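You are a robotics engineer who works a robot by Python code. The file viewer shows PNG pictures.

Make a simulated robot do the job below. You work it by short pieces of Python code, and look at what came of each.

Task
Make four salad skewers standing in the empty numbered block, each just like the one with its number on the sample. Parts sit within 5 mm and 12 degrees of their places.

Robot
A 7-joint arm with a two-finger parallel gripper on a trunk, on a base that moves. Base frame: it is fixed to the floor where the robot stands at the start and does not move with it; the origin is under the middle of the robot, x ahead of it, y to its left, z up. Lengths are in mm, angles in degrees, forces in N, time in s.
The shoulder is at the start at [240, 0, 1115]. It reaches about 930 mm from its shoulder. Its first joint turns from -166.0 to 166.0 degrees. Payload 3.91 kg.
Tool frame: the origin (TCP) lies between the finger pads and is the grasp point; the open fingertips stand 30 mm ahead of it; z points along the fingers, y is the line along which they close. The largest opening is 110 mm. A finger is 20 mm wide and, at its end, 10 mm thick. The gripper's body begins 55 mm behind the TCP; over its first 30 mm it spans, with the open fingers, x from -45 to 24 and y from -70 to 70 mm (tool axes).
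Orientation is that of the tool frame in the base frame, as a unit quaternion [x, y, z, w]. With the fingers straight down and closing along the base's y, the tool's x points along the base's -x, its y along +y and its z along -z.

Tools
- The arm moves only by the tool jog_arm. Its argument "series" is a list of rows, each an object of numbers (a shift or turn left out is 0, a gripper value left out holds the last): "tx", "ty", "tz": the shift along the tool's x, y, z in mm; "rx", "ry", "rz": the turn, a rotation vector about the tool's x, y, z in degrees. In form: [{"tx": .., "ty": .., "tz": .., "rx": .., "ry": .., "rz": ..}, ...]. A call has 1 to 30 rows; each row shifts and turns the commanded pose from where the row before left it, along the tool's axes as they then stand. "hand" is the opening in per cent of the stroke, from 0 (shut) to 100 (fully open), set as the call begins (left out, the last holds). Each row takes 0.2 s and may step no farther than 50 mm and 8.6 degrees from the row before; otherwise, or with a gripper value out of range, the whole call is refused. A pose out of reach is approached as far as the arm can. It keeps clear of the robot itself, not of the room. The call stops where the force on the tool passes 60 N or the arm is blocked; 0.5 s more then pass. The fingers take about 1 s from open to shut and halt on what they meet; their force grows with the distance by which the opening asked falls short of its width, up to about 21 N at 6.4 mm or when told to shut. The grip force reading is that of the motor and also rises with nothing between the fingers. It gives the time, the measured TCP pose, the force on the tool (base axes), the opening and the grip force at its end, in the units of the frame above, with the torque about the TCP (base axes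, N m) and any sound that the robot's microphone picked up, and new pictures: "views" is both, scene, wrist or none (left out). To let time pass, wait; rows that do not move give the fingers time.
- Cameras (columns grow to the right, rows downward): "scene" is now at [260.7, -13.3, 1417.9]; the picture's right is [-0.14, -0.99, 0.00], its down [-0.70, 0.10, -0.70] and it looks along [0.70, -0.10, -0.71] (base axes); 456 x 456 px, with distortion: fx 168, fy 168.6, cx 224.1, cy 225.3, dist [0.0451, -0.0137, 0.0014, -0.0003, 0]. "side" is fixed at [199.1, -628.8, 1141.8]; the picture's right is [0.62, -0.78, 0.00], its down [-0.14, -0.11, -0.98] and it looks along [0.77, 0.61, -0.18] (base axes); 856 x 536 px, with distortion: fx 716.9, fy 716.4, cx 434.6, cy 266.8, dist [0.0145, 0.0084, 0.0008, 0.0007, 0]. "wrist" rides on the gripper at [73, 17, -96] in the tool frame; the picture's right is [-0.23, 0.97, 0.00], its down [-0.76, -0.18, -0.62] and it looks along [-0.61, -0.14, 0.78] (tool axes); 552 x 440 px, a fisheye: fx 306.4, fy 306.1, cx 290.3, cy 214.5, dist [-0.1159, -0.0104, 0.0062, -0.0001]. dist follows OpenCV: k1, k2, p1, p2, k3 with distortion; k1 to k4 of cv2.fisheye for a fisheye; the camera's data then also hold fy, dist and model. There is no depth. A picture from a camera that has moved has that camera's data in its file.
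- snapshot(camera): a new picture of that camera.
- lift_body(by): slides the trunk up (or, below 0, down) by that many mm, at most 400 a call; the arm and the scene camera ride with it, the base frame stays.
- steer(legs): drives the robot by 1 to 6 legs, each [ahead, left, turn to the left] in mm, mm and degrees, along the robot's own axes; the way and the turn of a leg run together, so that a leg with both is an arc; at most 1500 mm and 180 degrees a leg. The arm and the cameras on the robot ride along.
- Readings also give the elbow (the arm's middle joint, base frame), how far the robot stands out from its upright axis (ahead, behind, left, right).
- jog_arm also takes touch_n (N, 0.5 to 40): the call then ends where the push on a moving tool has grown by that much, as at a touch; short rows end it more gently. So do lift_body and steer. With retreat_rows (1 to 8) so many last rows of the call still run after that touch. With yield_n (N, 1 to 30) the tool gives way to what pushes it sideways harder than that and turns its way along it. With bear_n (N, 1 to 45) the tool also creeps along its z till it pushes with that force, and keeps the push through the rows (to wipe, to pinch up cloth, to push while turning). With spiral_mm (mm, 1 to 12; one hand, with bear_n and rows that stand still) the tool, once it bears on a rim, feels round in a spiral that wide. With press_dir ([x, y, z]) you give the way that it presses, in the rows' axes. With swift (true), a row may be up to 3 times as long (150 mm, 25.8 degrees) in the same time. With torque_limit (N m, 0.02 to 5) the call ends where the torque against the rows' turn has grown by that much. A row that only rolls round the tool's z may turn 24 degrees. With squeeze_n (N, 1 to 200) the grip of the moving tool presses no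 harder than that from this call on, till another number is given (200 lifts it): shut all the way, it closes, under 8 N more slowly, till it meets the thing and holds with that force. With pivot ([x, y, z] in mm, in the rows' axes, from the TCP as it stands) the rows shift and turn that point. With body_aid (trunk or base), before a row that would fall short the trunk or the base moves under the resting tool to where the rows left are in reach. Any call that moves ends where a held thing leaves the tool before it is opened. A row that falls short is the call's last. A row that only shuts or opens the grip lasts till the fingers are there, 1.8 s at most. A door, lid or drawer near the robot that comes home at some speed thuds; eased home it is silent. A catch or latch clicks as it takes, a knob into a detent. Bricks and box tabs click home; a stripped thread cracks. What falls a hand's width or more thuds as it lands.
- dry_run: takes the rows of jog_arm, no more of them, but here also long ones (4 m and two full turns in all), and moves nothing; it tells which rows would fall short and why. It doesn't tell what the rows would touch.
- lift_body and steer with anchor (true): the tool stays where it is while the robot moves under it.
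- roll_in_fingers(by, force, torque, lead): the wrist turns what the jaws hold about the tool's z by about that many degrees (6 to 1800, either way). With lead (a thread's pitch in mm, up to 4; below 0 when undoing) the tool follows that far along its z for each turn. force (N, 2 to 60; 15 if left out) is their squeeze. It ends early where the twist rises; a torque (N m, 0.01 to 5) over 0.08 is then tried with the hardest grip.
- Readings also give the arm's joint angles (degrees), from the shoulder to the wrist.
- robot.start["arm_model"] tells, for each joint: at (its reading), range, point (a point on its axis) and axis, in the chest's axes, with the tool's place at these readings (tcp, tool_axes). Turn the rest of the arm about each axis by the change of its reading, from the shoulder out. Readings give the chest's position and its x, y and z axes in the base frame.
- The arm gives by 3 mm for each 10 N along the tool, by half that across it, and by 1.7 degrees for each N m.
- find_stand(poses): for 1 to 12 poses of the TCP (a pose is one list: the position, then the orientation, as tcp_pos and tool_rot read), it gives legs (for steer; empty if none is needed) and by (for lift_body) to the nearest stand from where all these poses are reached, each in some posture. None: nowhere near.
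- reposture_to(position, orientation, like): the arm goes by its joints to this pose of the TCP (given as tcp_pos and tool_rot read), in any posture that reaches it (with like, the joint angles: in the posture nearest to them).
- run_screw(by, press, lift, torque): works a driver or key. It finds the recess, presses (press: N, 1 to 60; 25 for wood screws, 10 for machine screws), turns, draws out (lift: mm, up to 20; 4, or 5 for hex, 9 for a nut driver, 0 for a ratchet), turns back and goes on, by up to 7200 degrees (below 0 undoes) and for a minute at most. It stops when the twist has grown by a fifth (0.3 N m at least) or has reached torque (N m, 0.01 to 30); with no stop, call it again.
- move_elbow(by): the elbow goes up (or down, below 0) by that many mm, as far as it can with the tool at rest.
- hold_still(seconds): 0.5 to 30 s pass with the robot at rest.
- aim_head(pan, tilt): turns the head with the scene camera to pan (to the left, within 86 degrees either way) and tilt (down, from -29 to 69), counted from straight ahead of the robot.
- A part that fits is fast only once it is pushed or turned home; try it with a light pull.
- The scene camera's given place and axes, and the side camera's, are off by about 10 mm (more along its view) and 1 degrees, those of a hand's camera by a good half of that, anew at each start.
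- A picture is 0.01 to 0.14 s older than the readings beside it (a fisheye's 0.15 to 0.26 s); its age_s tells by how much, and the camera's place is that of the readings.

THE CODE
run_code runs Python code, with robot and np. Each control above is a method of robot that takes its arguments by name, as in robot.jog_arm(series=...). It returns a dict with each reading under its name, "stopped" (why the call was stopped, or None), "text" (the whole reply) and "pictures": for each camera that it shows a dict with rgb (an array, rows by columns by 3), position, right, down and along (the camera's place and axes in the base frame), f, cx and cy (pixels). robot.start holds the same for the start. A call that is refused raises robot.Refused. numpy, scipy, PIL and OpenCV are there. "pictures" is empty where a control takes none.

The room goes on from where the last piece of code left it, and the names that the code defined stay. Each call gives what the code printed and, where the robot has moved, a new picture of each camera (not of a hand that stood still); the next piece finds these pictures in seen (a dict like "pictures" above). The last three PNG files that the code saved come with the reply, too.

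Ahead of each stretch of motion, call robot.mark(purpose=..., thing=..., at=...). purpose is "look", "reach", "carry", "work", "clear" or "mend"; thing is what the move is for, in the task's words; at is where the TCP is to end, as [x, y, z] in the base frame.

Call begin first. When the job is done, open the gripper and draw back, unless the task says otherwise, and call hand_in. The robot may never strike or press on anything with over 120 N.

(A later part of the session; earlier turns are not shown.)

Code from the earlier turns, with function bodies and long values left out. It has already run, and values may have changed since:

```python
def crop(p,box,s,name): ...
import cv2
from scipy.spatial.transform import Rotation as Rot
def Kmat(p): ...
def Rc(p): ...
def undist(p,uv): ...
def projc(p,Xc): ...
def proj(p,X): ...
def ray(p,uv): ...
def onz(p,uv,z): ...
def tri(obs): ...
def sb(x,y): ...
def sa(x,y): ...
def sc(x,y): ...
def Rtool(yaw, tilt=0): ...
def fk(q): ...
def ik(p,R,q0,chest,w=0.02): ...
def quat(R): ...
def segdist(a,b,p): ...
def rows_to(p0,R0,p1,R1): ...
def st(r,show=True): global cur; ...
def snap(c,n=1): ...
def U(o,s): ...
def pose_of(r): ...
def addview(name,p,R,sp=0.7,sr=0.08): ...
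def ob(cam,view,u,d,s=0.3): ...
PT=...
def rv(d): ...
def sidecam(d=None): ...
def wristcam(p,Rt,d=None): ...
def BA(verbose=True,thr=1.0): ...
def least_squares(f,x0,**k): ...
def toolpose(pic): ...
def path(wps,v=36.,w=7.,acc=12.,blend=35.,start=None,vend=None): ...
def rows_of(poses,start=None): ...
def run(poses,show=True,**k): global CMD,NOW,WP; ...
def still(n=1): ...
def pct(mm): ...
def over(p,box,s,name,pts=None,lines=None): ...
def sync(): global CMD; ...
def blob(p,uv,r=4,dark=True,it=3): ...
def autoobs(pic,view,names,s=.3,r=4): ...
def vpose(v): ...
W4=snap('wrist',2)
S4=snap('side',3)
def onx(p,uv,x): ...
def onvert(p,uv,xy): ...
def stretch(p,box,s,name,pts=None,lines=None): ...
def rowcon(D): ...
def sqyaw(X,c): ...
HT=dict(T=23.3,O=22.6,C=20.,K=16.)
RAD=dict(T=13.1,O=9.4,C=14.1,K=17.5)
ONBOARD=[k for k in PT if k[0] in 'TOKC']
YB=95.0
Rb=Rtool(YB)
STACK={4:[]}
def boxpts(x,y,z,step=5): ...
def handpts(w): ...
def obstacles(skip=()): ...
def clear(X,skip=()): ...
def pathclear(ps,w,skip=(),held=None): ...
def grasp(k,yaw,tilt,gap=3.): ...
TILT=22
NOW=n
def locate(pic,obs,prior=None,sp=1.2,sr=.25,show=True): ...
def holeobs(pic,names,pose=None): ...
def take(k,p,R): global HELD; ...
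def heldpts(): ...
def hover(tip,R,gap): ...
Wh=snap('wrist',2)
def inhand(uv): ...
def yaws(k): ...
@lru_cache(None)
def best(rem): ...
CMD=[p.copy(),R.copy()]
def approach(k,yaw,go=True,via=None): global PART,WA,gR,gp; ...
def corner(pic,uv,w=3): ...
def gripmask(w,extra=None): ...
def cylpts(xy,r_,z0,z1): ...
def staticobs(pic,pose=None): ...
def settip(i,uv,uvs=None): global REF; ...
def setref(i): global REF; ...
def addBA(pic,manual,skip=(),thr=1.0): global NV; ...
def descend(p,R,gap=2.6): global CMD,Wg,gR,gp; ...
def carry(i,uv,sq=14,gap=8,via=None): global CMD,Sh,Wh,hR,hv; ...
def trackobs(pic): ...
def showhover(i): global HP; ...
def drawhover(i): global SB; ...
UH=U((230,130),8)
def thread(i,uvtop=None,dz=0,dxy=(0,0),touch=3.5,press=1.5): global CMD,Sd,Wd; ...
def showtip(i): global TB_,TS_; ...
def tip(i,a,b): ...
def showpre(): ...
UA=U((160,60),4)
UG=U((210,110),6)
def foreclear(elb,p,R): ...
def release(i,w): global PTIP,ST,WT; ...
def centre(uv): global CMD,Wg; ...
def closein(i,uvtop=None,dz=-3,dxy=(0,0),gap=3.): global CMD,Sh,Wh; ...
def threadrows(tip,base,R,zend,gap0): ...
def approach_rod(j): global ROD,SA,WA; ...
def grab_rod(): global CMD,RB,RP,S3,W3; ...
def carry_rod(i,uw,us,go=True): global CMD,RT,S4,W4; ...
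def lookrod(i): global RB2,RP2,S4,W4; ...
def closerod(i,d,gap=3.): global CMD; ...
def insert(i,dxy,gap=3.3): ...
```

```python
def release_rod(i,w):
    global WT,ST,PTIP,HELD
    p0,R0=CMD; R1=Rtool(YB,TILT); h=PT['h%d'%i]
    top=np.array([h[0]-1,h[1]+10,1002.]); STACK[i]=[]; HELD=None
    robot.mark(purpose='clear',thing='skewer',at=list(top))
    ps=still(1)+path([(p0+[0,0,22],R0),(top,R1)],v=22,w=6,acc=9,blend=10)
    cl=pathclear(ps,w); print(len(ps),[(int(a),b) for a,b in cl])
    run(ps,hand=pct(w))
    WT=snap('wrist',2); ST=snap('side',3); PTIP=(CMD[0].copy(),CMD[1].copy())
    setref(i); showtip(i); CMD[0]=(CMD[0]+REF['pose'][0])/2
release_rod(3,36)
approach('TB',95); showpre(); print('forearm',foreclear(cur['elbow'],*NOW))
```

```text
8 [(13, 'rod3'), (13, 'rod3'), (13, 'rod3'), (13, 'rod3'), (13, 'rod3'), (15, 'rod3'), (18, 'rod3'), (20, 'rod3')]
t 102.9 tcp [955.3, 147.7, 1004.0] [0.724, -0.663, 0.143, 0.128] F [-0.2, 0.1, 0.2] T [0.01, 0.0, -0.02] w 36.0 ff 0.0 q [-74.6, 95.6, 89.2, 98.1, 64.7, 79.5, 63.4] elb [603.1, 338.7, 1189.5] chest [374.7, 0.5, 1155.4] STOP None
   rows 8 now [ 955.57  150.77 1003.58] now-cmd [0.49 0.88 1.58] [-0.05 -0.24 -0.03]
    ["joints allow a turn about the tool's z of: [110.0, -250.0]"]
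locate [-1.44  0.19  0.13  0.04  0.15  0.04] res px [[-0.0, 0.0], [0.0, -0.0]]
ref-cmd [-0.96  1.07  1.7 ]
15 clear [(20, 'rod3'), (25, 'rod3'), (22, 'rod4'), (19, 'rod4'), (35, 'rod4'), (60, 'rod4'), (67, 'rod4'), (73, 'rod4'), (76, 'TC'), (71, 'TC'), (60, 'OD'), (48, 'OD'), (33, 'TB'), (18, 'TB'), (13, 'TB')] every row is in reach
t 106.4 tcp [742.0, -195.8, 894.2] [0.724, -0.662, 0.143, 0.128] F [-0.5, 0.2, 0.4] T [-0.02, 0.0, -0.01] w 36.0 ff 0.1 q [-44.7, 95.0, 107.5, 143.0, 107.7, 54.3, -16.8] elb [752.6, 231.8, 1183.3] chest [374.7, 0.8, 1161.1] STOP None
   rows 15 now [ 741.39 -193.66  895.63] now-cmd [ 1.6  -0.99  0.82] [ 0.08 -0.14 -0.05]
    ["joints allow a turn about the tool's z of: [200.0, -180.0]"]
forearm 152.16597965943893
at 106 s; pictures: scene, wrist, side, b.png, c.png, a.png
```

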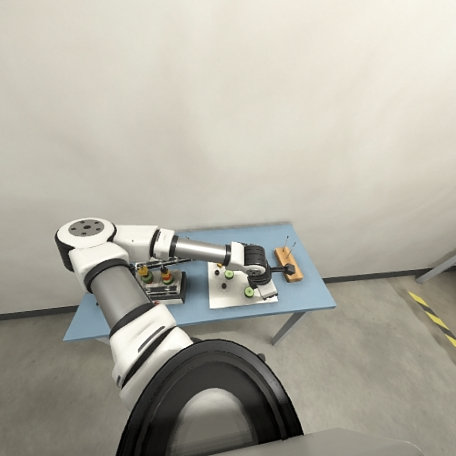

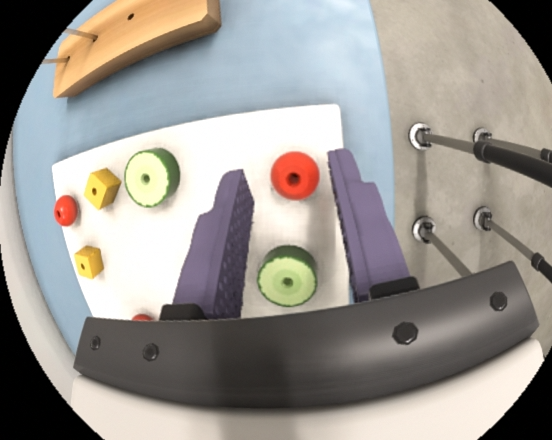

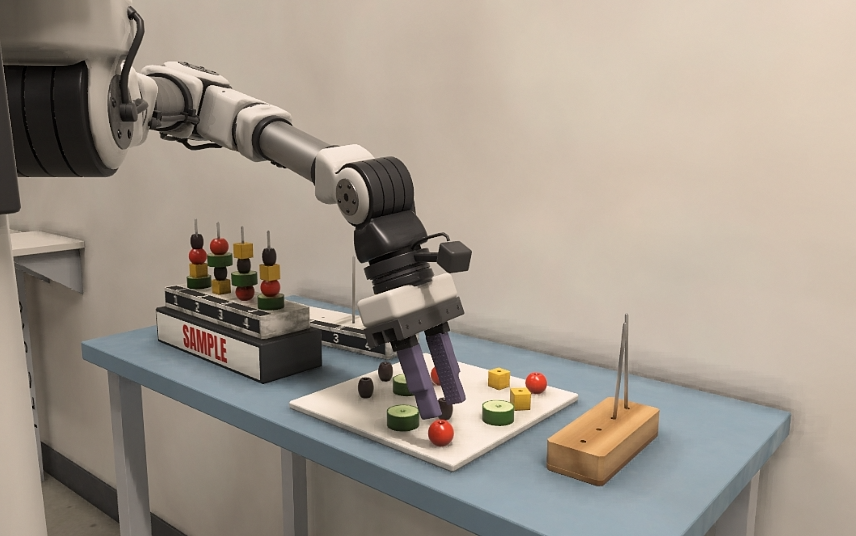

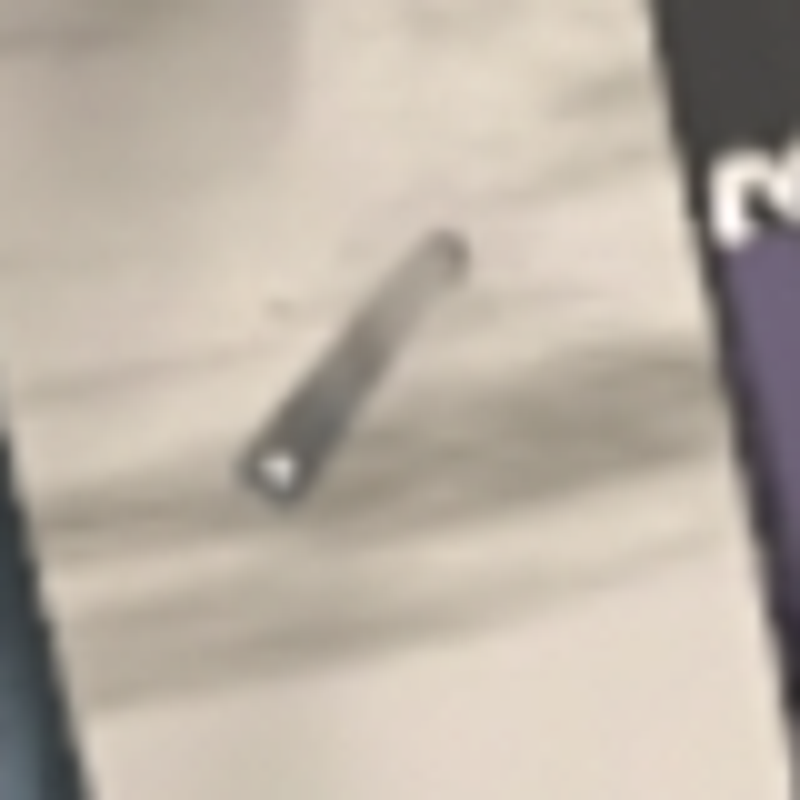

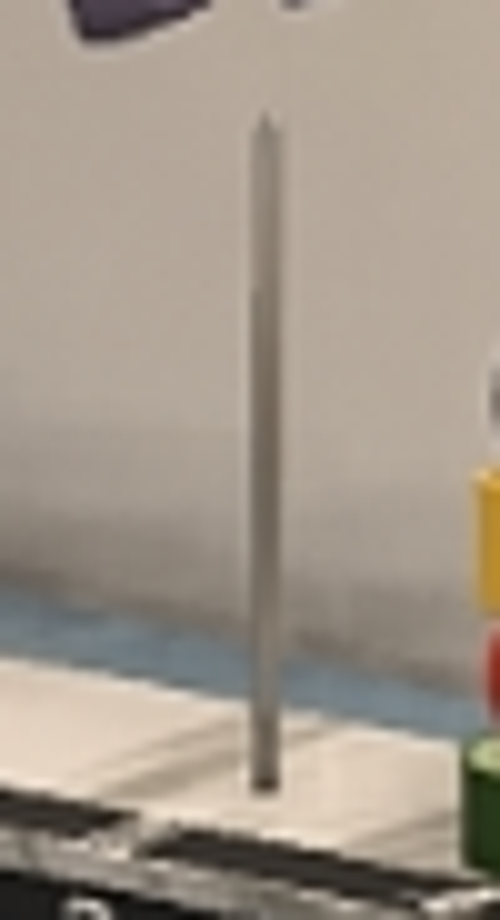

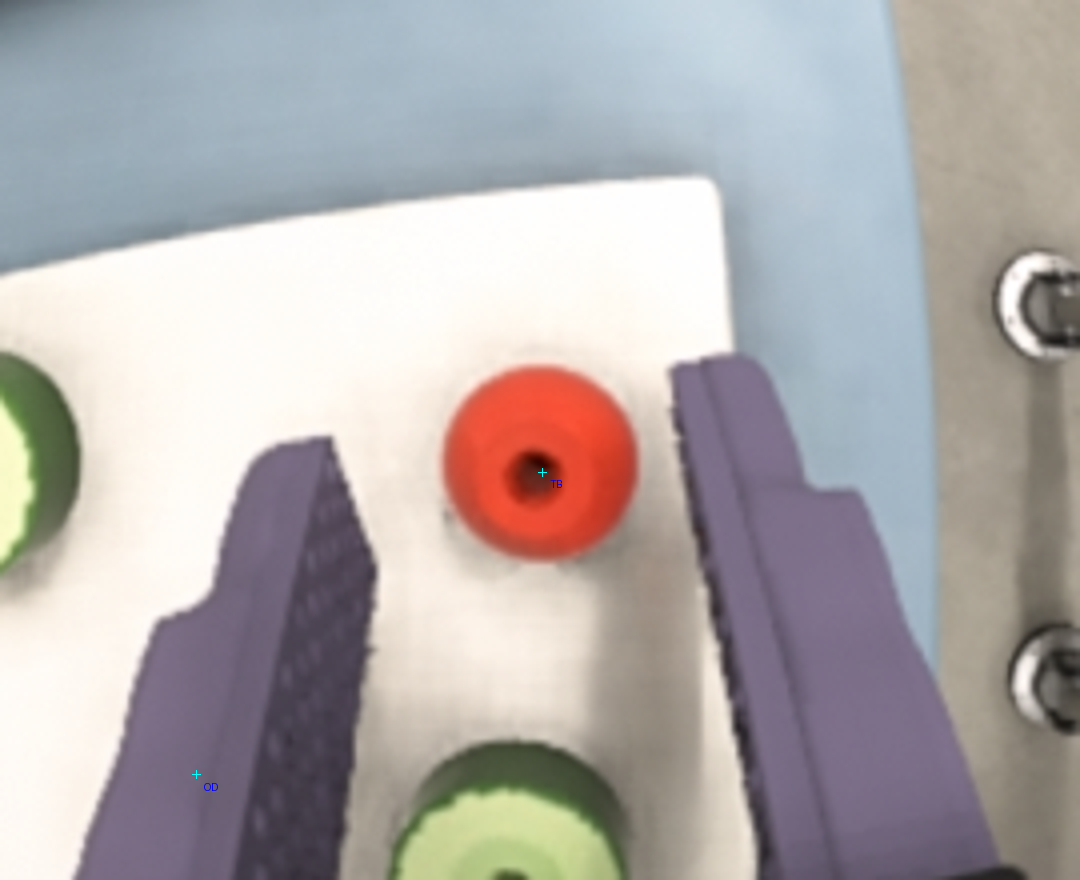

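```python
def refbase(i,uv):
    o=staticobs2+[(PT['h%d'%i],np.array(U(TB_[:2],10)(*uv)),.3)]
    REF['pose']=locate(REF['pic'],o)
_w=cur['width']; staticobs2=staticobs(REF['pic']); refbase(3,(441,257))
tip(3,(277,470),(266,118))
p,R=addBA(WA,dict(TB=UA(534,479)))
descend(p,R,3.8)
```

```text
locate [-1.58  0.47 -0.57  0.06  0.16 -0.06] res px [[0.0, 0.0], [-0.1, -0.1], [0.2, 0.2]]
tip [959.67 140.56 957.5 ] lean [  3.58   0.67 106.03] side res px [-0.03 -0.43]
v13 [-0.93 -0.56 -0.08  0.01 -0.02  0.1 ] wristcal [-2.39 -1.48  8.32 -0.02  0.78 -0.12] {'KA': [-0.5, 0.2], 'CC': [0.0, -0.0], 'TD': [-0.4, 0.2], 'CD': [0.1, 0.0], 'KD': [-0.1, 0.2], 'TB': [0.1, -0.1]}
clear (np.float64(4.9), 'TB')
t 107.6 tcp [741.1, -193.0, 866.1] [0.724, -0.663, 0.138, 0.131] F [0.2, 0.1, -0.4] T [0.0, 0.0, 0.01] w 36.0 ff 0.0 q [-44.1, 92.1, 112.4, 141.5, 112.8, 53.3, -17.0] elb [755.0, 228.6, 1161.9] chest [374.7, 0.8, 1161.1] STOP None
   rows 5 now [ 740.24 -191.38  865.21] now-cmd [ 0.3   0.83 -0.38] [0.06 0.3  0.03]
    ["joints allow a turn about the tool's z of: [220.0, -190.0]"]
at 108 s; pictures: scene, wrist, side, a.png
```

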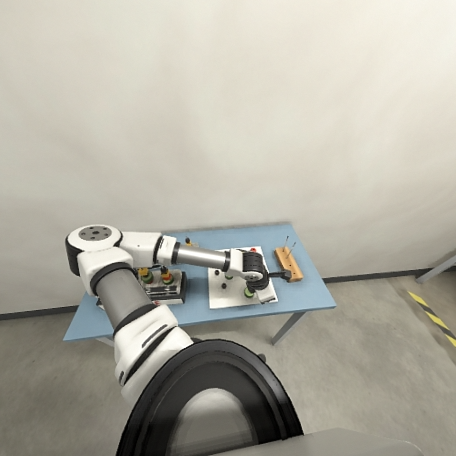

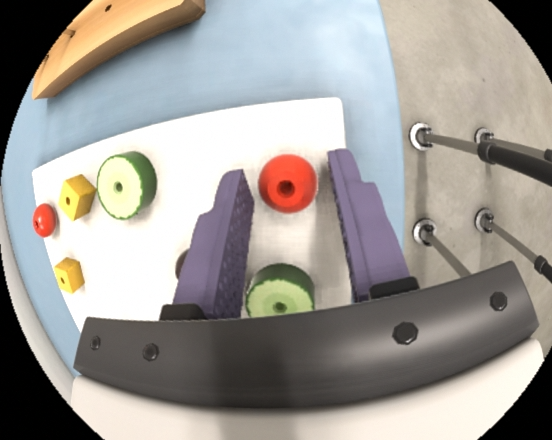

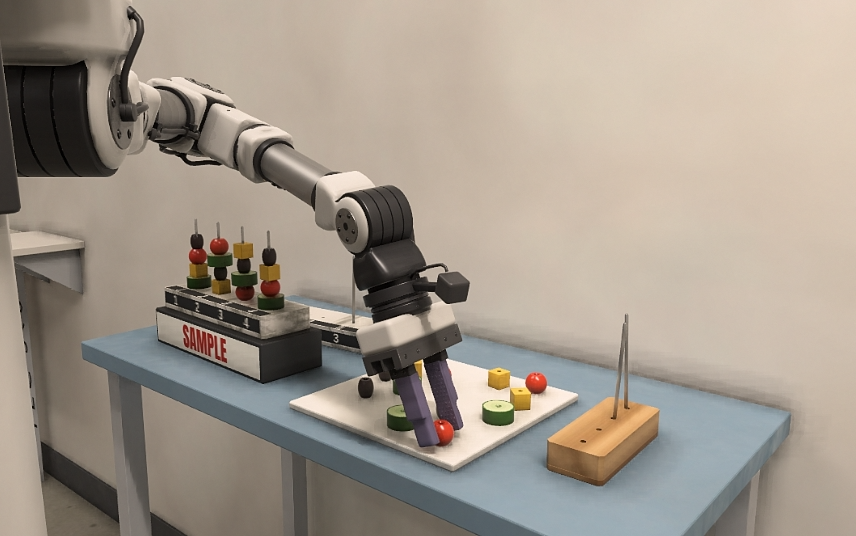

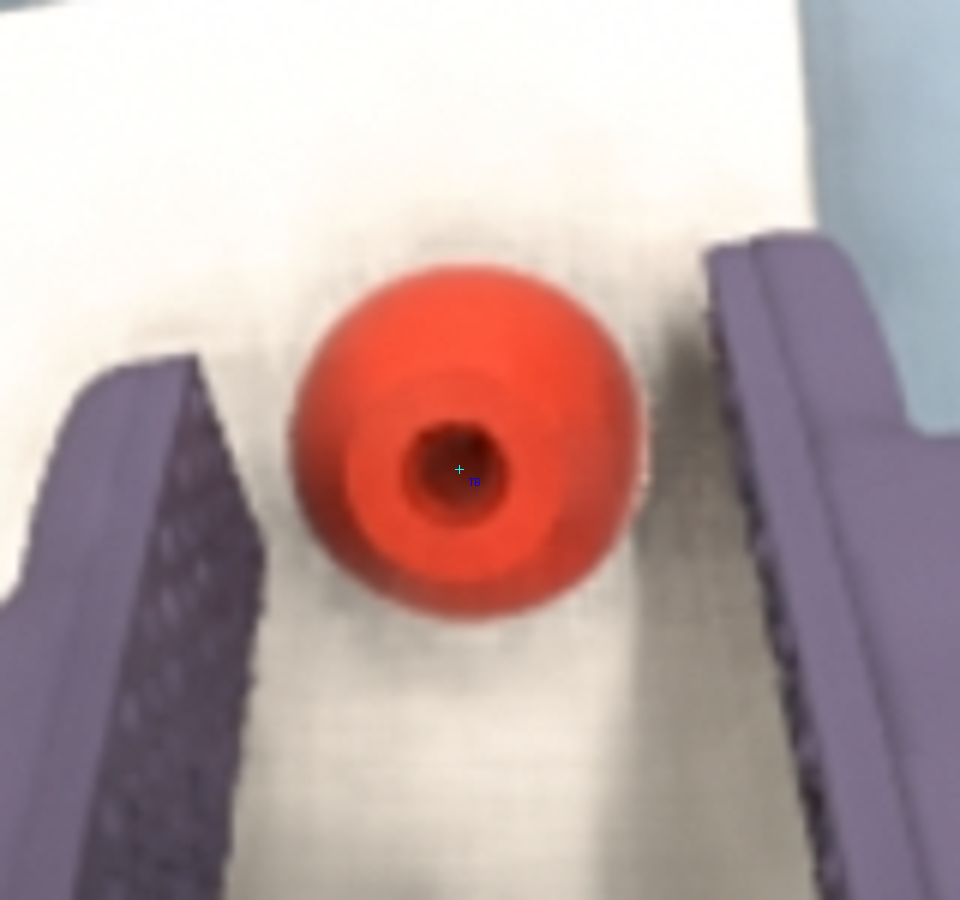

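```python
carry(3,UG(456,473),gap=9)
```

```text
locate [-0.65 -1.25  1.59 -0.03 -0.1  -0.06] res px [[0.0, -0.0], [-0.4, -0.2], [0.0, 0.0], [-0.3, 0.2], [0.0, -0.0]]
grasp off [-0.35 -0.42  1.21]
top in tool [ 3.47 -0.44 16.24] axis [ 0.37  0.   -0.93]
17 clear [(23, 'OD'), (26, 'OD'), (33, 'KA'), (35, 'KA'), (40, 'OD'), (47, 'OD'), (60, 'OD'), (73, 'TC'), (80, 'TC'), (71, 'rod4'), (68, 'rod4'), (44, 'rod4'), (22, 'rod4'), (22, 'rod4'), (22, 'rod3'), (15, 'rod3'), (9, 'rod3')] every row is in reach
t 112.4 tcp [958.8, 149.9, 1000.3] [0.722, -0.664, 0.142, 0.13] F [-0.1, 0.4, -0.2] T [-0.03, -0.01, -0.01] w 25.7 ff 12.0 q [-74.1, 95.5, 90.7, 97.3, 64.8, 78.3, 64.3] elb [605.5, 336.5, 1192.7] chest [374.7, 0.9, 1161.1] STOP None
   rows 18 now [959.28 150.31 999.4 ] now-cmd [ 0.46  0.46 -4.16] [-0.18 -0.25 -0.01]
    ["joints allow a turn about the tool's z of: [110.0, -250.0]"]
Traceback (most recent call last):
  File "code38", line 18, in carry
    Wh=snap('wrist',2);Sh=snap('side',3); showhover(i)
                                          ~~~~~~~~~^^^
  File "code38", line 37, in showhover
    p1,R1=locate(Wh,staticobs(Wh),sp=1.6)
          ~~~~~~^^^^^^^^^^^^^^^^^^^^^^^^^
  File "code31", line 6, in locate
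    r=_ls(f,np.zeros(6),loss='soft_l1',f_scale=2.); x=r.x
  File "code31", line 5, in f
    def f(x): return np.r_[((proj(wristcam(p0+x[:3],rv(x[3:])@R0),X)-uv)/sg[:,None]).ravel(),x[:3]/sp,x[3:]/sr]
                             ~~~~~~~~~~~~~~~~~~~~~~~~~~~~~~~~~~~~~~~^~~
ValueError: operands could not be broadcast together with shapes (0,2) (0,)
at 112 s; pictures: scene, wrist, side
```

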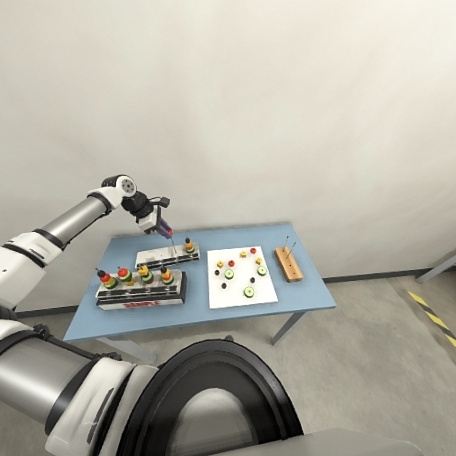

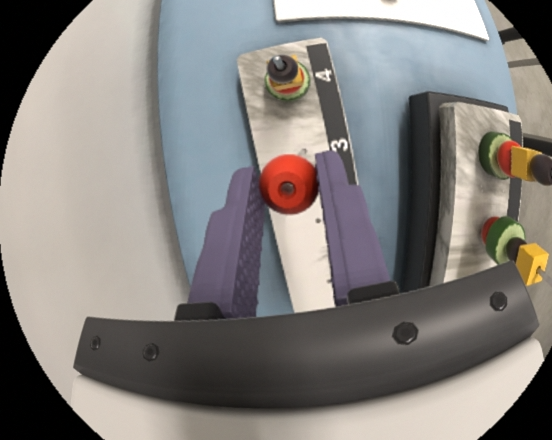

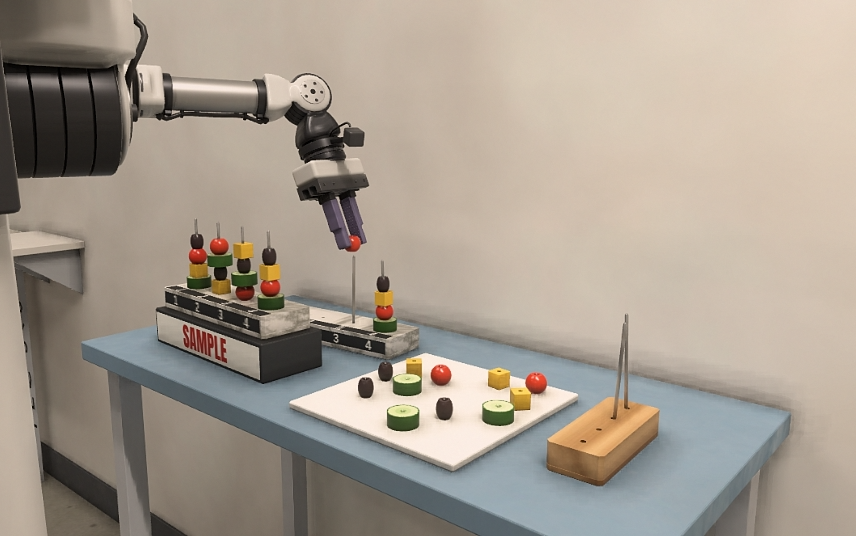

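```python
_loc=locate
def locate(pic,obs,**k):
    if not len(obs): print('no marks'); return toolpose(pic)
    return _loc(pic,obs,**k)
showhover(3)
```

```text
no marks
tracked 18 of 26 med 0.38 tip-bot by holes [-0.61 -0.35 -5.37] by tracking [ 0.31 -2.86 -6.71] rot [-0.13 -0.09 -0.18]
at 112 s; pictures: a.png, b.png
```

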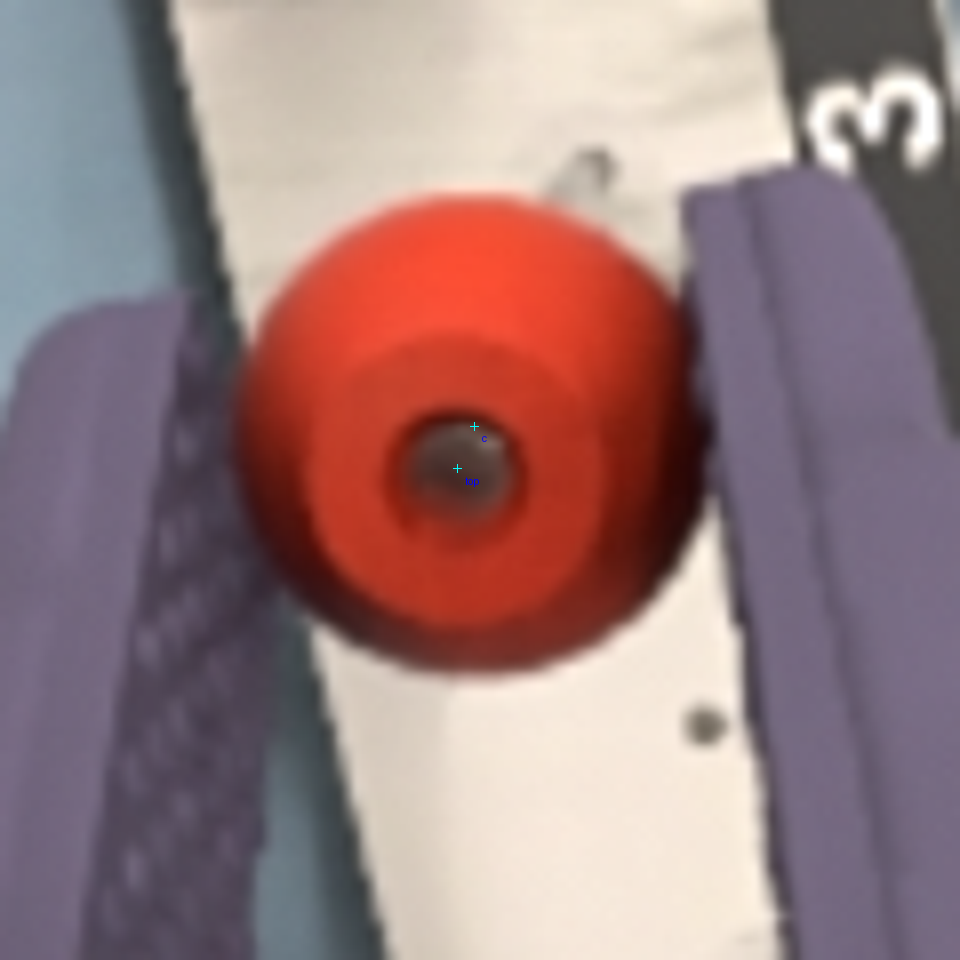

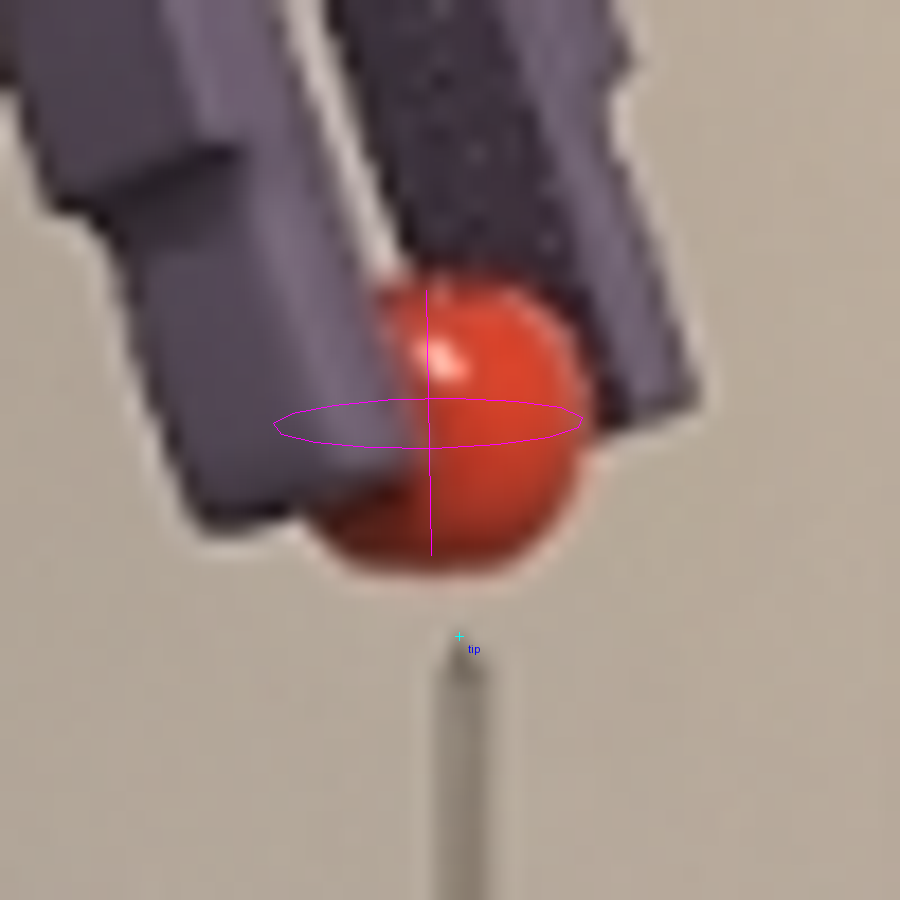

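```python
o=[(PT['h3'],UH(594,170),.3),(PT['h2'],UH(705,725),.2),(PT['e1'],corner(Wh,proj(wristcam(*HP),PT['e1'])[0]),.3)]
p,R=locate(Wh,o,sp=1.6); print(PT['p3']-p-R@(HELD['top']-HELD['ax']*HELD['h']))
closein(3,(456,479),dz=-.5,dxy=(.2,-.4))
```

```text
locate [-1.03  2.22  1.32  0.09  0.07 -0.06] res px [[0.0, 0.1], [-0.0, 0.0], [0.0, -0.1]]
[ 0.47 -2.63 -6.68]
top in tool [ 3.   -0.15 16.05] was [ 3.47  0.04 16.24]
step [-0.01 -3.07 -2.69]
t 113.3 tcp [958.6, 145.7, 997.0] [0.725, -0.661, 0.141, 0.13] F [1.3, -0.1, 0.2] T [0.01, -0.01, 0.01] w 25.7 ff 12.3 q [-73.8, 95.5, 91.0, 97.6, 64.9, 78.0, 63.6] elb [607.2, 333.4, 1194.1] chest [374.7, 0.8, 1161.1] STOP None
   rows 3 now [957.94 147.77 997.38] now-cmd [-0.74 -1.56 -0.18] [-0.08  0.07  0.17]
    ["joints allow a turn about the tool's z of: [110.0, -250.0]"]
no marks
tracked 19 of 27 med 0.56 tip-bot by holes [ 0.76  1.6  -3.33] by tracking [ 0.51  0.38 -4.41] rot [-0.18  0.66  0.09]
at 113 s; pictures: scene, wrist, side, a.png, b.png
```

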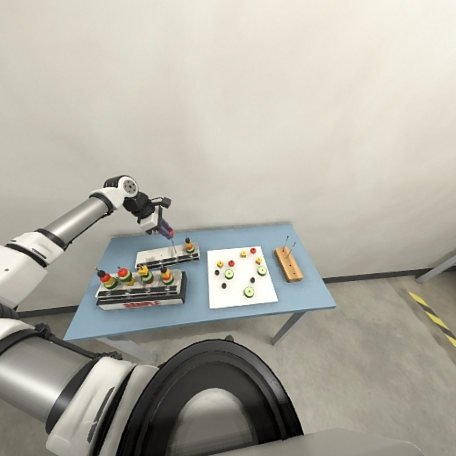

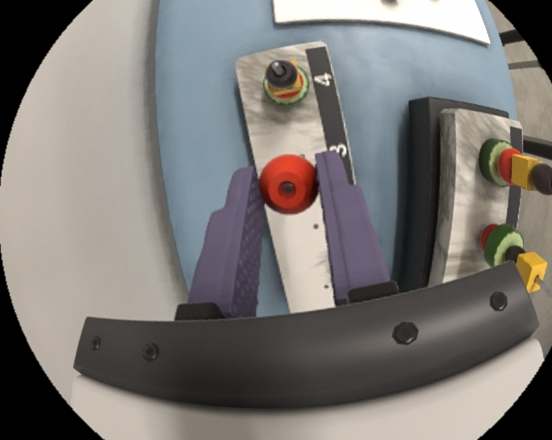

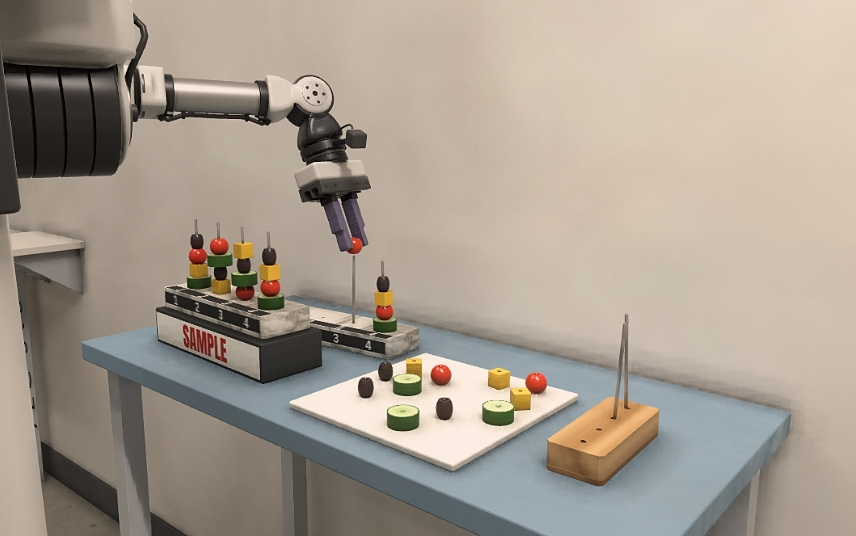

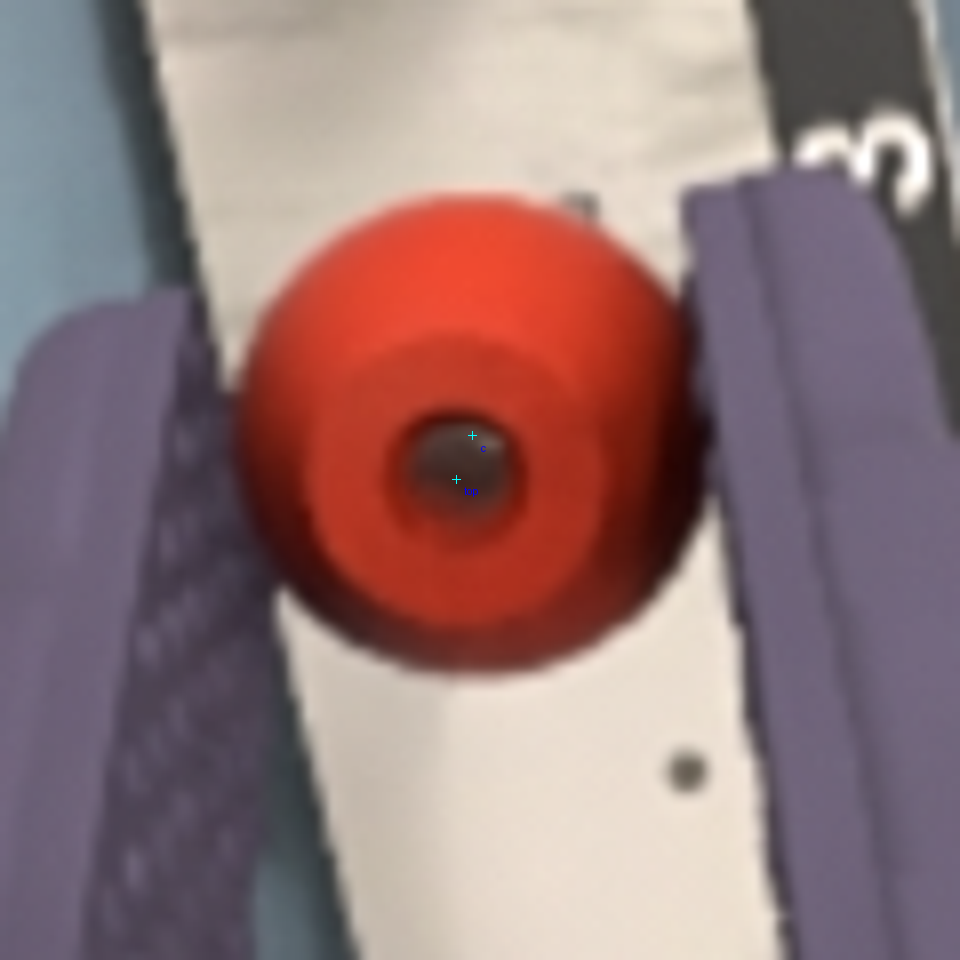

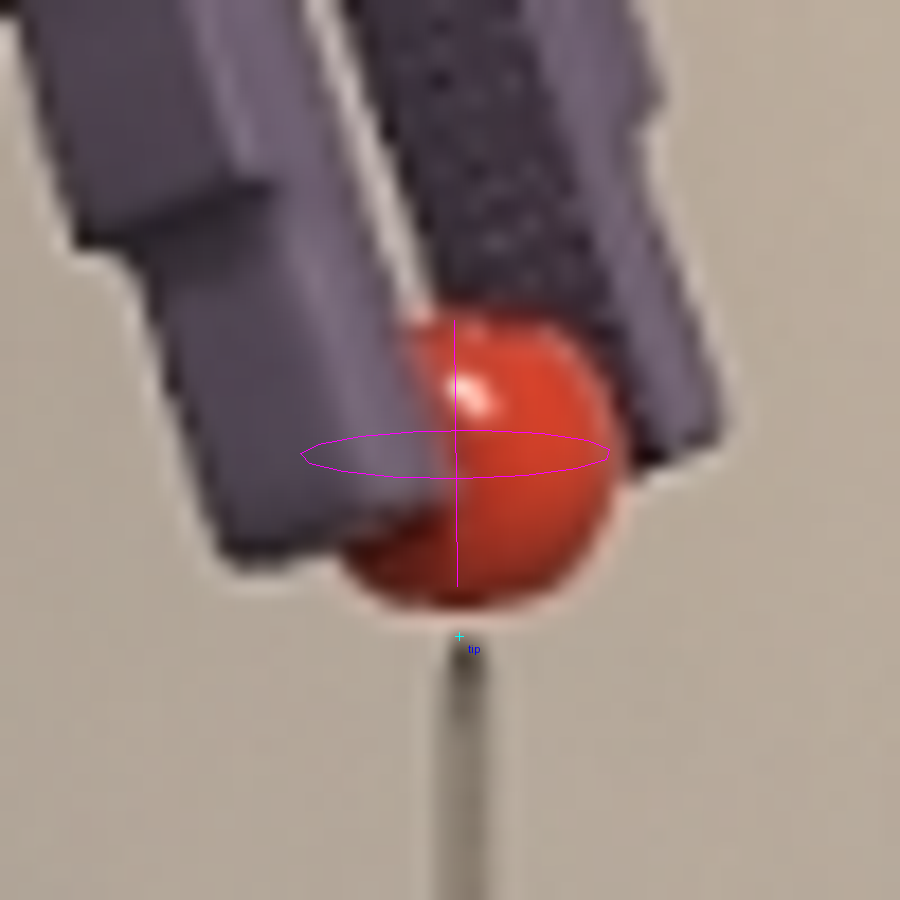

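```python
thread(3,dz=-.8,dxy=(.4,-.4)); print('forearm',foreclear(cur['elbow'],*NOW))
```

```text
tip-bot [ 0.11  0.78 -3.11]
18 (np.float64(34.9), 'on4')
t 119.0 tcp [955.7, 147.7, 886.9] [0.724, -0.663, 0.143, 0.125] F [0.2, 0.0, -0.2] T [0.01, 0.01, -0.02] w 25.7 ff 12.2 q [-73.6, 87.6, 99.9, 97.3, 73.8, 70.1, 65.9] elb [608.4, 332.9, 1139.3] chest [374.7, 0.8, 1161.1] STOP None
   rows 18 now [956.7  148.45 887.44] now-cmd [ 1.84 -0.98  0.38] [ 0.32 -0.44  0.11]
    ["joints allow a turn about the tool's z of: [100.0, -270.0]"]
bottom z by reading 850.8402254694925 stack top 852.0
forearm 89.55406159407133
at 119 s; pictures: scene, wrist, side, a.png, b.png
```

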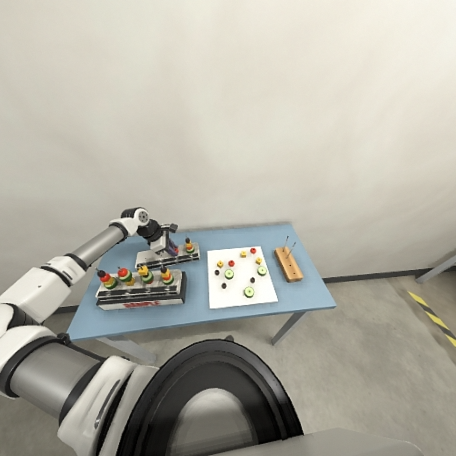

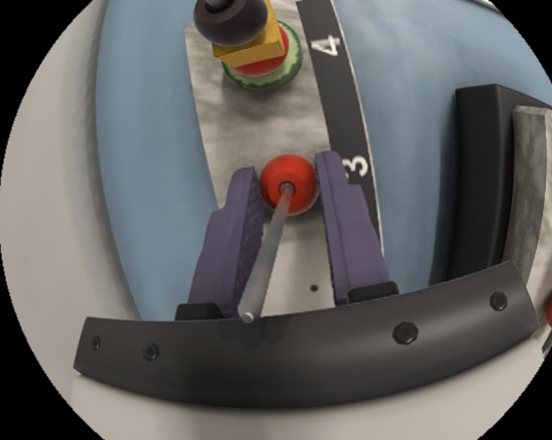

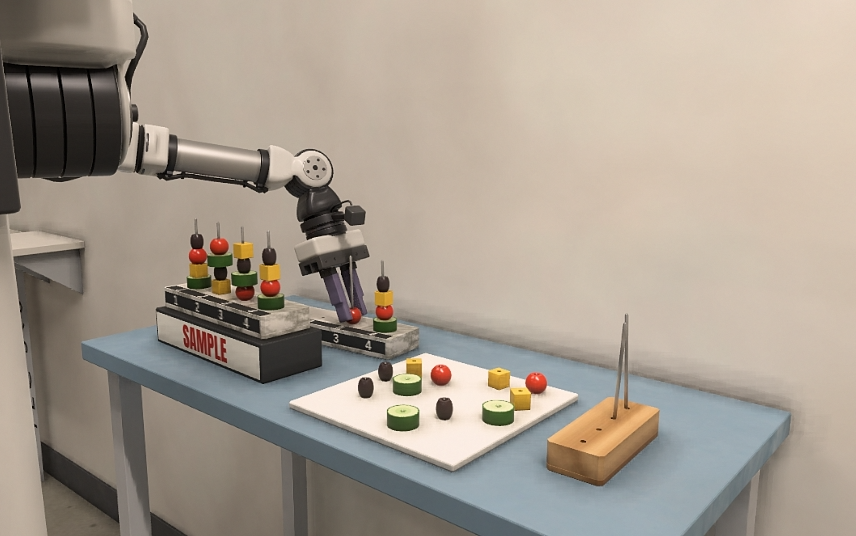

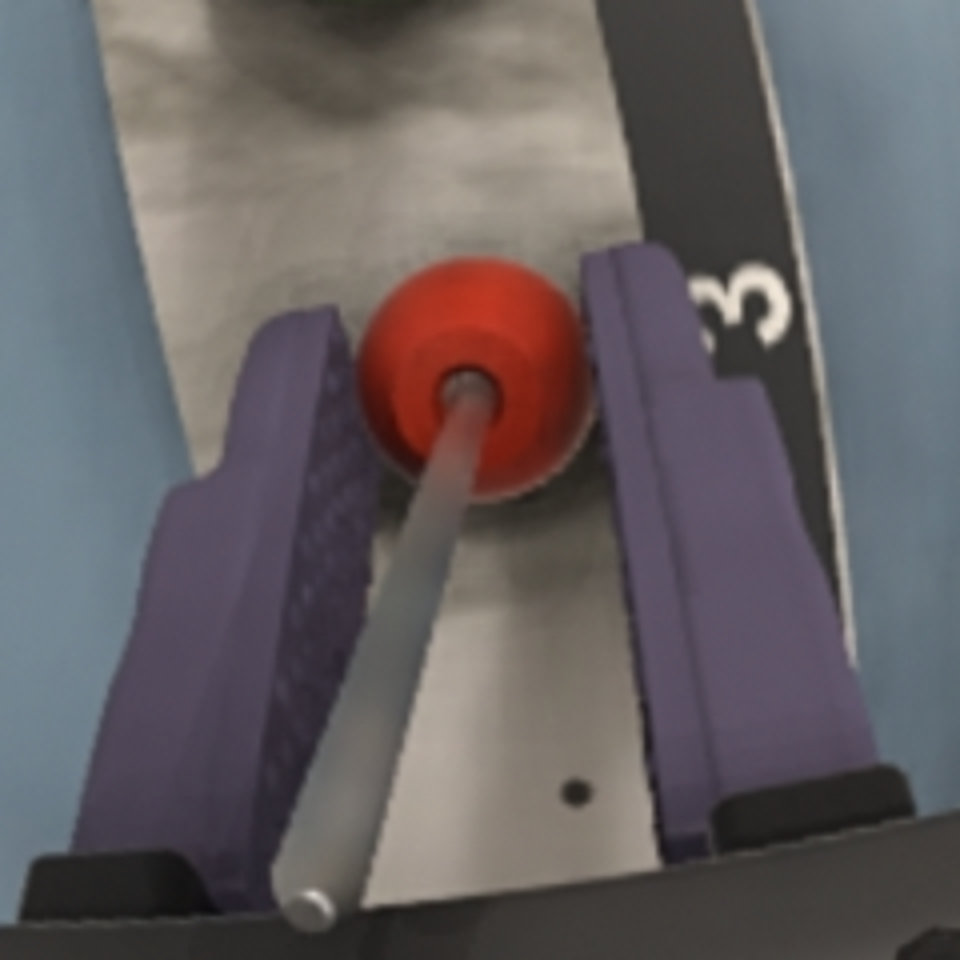

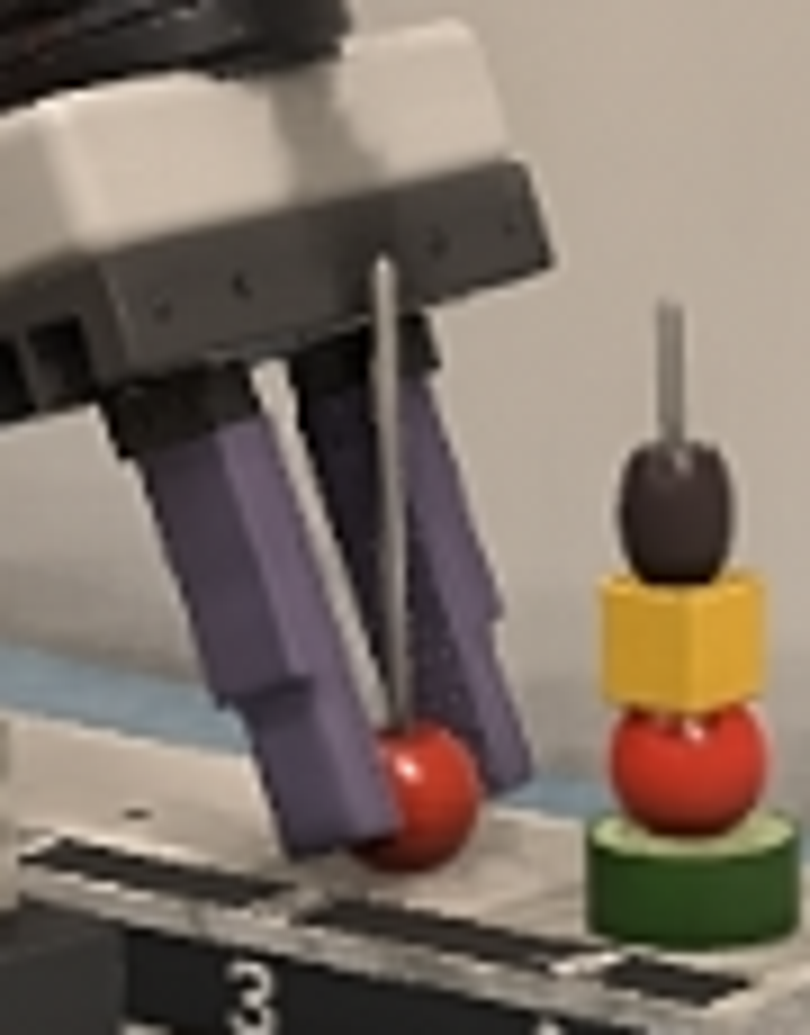

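```python
def stackmask(m,wc,pad=1):
    for i in STACK:
        z=852.; h=PT['h%d'%i]
        for k in STACK[i]:
            cv2.fillConvexPoly(m,cv2.convexHull(proj(wc,cylpts(h,RAD[k[0]]+pad,z,z+HT[k[0]])).astype(np.int32)),1); z+=HT[k[0]]
        cv2.fillConvexPoly(m,cv2.convexHull(proj(wc,cylpts(h,5+pad,852,960)).astype(np.int32)),1)
def staticobs(pic,pose=None):
    pose=pose or toolpose(pic); wc=wristcam(*pose)
    m=gripmask(cur['width'],heldpts() if HELD and HELD['k'] not in sum(STACK.values(),[]) else None); m[:,:]=m; stackmask(m,wc,2)
    def vis(k):
        q=proj(wc,PT[k])[0]; return 8<q[0]<544 and 8<q[1]<432 and not m[int(q[1]),int(q[0])]
    o=holeobs(pic,[k for k in ONBOARD+['h%d'%i for i in (1,2,3,4) if i not in STACK] if vis(k)],pose)
    for k in ('e1','e3'):
        if k in PT and vis(k):
            u0=proj(wc,PT[k])[0]; c=corner(pic,u0,4)
            if 0<np.linalg.norm(c-u0)<5: o.append((PT[k],corner(pic,c,3),.3))
    return o
release(3,36)
approach('KA',95); showpre(); print('forearm',foreclear(cur['elbow'],*NOW))
```

```text
t 121.3 tcp [954.9, 147.1, 1000.8] [0.724, -0.663, 0.143, 0.125] F [-1.0, 0.4, -0.1] T [0.0, -0.01, -0.04] w 36.5 ff 0.0 q [-74.8, 95.7, 90.4, 99.0, 65.3, 77.9, 63.1] elb [603.6, 339.3, 1194.7] chest [374.7, 0.9, 1161.1] STOP None
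   rows 8 now [ 954.48  149.01 1002.04] now-cmd [-0.38 -0.42  0.48] [ 0.28 -0.51  0.21]
    ["joints allow a turn about the tool's z of: [110.0, -250.0]"]
locate [-0.79 -0.2  -0.02  0.04  0.09 -0.07] res px [[-0.0, 0.1], [0.0, -0.1], [0.0, 0.0]]
ref-cmd [-1.17 -0.61  0.46]
13 clear [(23, 'rod3'), (25, 'rod3'), (23, 'rod4'), (21, 'rod4'), (38, 'rod4'), (58, 'rod4'), (59, 'rod4'), (70, 'rod4'), (66, 'TC'), (57, 'KA'), (41, 'KA'), (24, 'KA'), (19, 'KA')] every row is in reach
t 124.4 tcp [753.6, -131.7, 892.0] [0.724, -0.663, 0.144, 0.125] F [0.1, -0.5, 0.2] T [-0.04, -0.03, 0.02] w 46.5 ff 0.0 q [-57.7, 96.6, 108.7, 144.6, 103.5, 52.1, -3.4] elb [697.2, 287.2, 1188.7] chest [375.5, 0.9, 1158.9] STOP None
   rows 13 now [ 752.57 -130.3   893.13] now-cmd [ 1.45 -0.71 -1.31] [ 0.27 -0.51  0.24]
    ["joints allow a turn about the tool's z of: [180.0, -180.0]"]
forearm 149.8316905742338
at 124 s; pictures: scene, wrist, side, b.png, c.png, a.png
```

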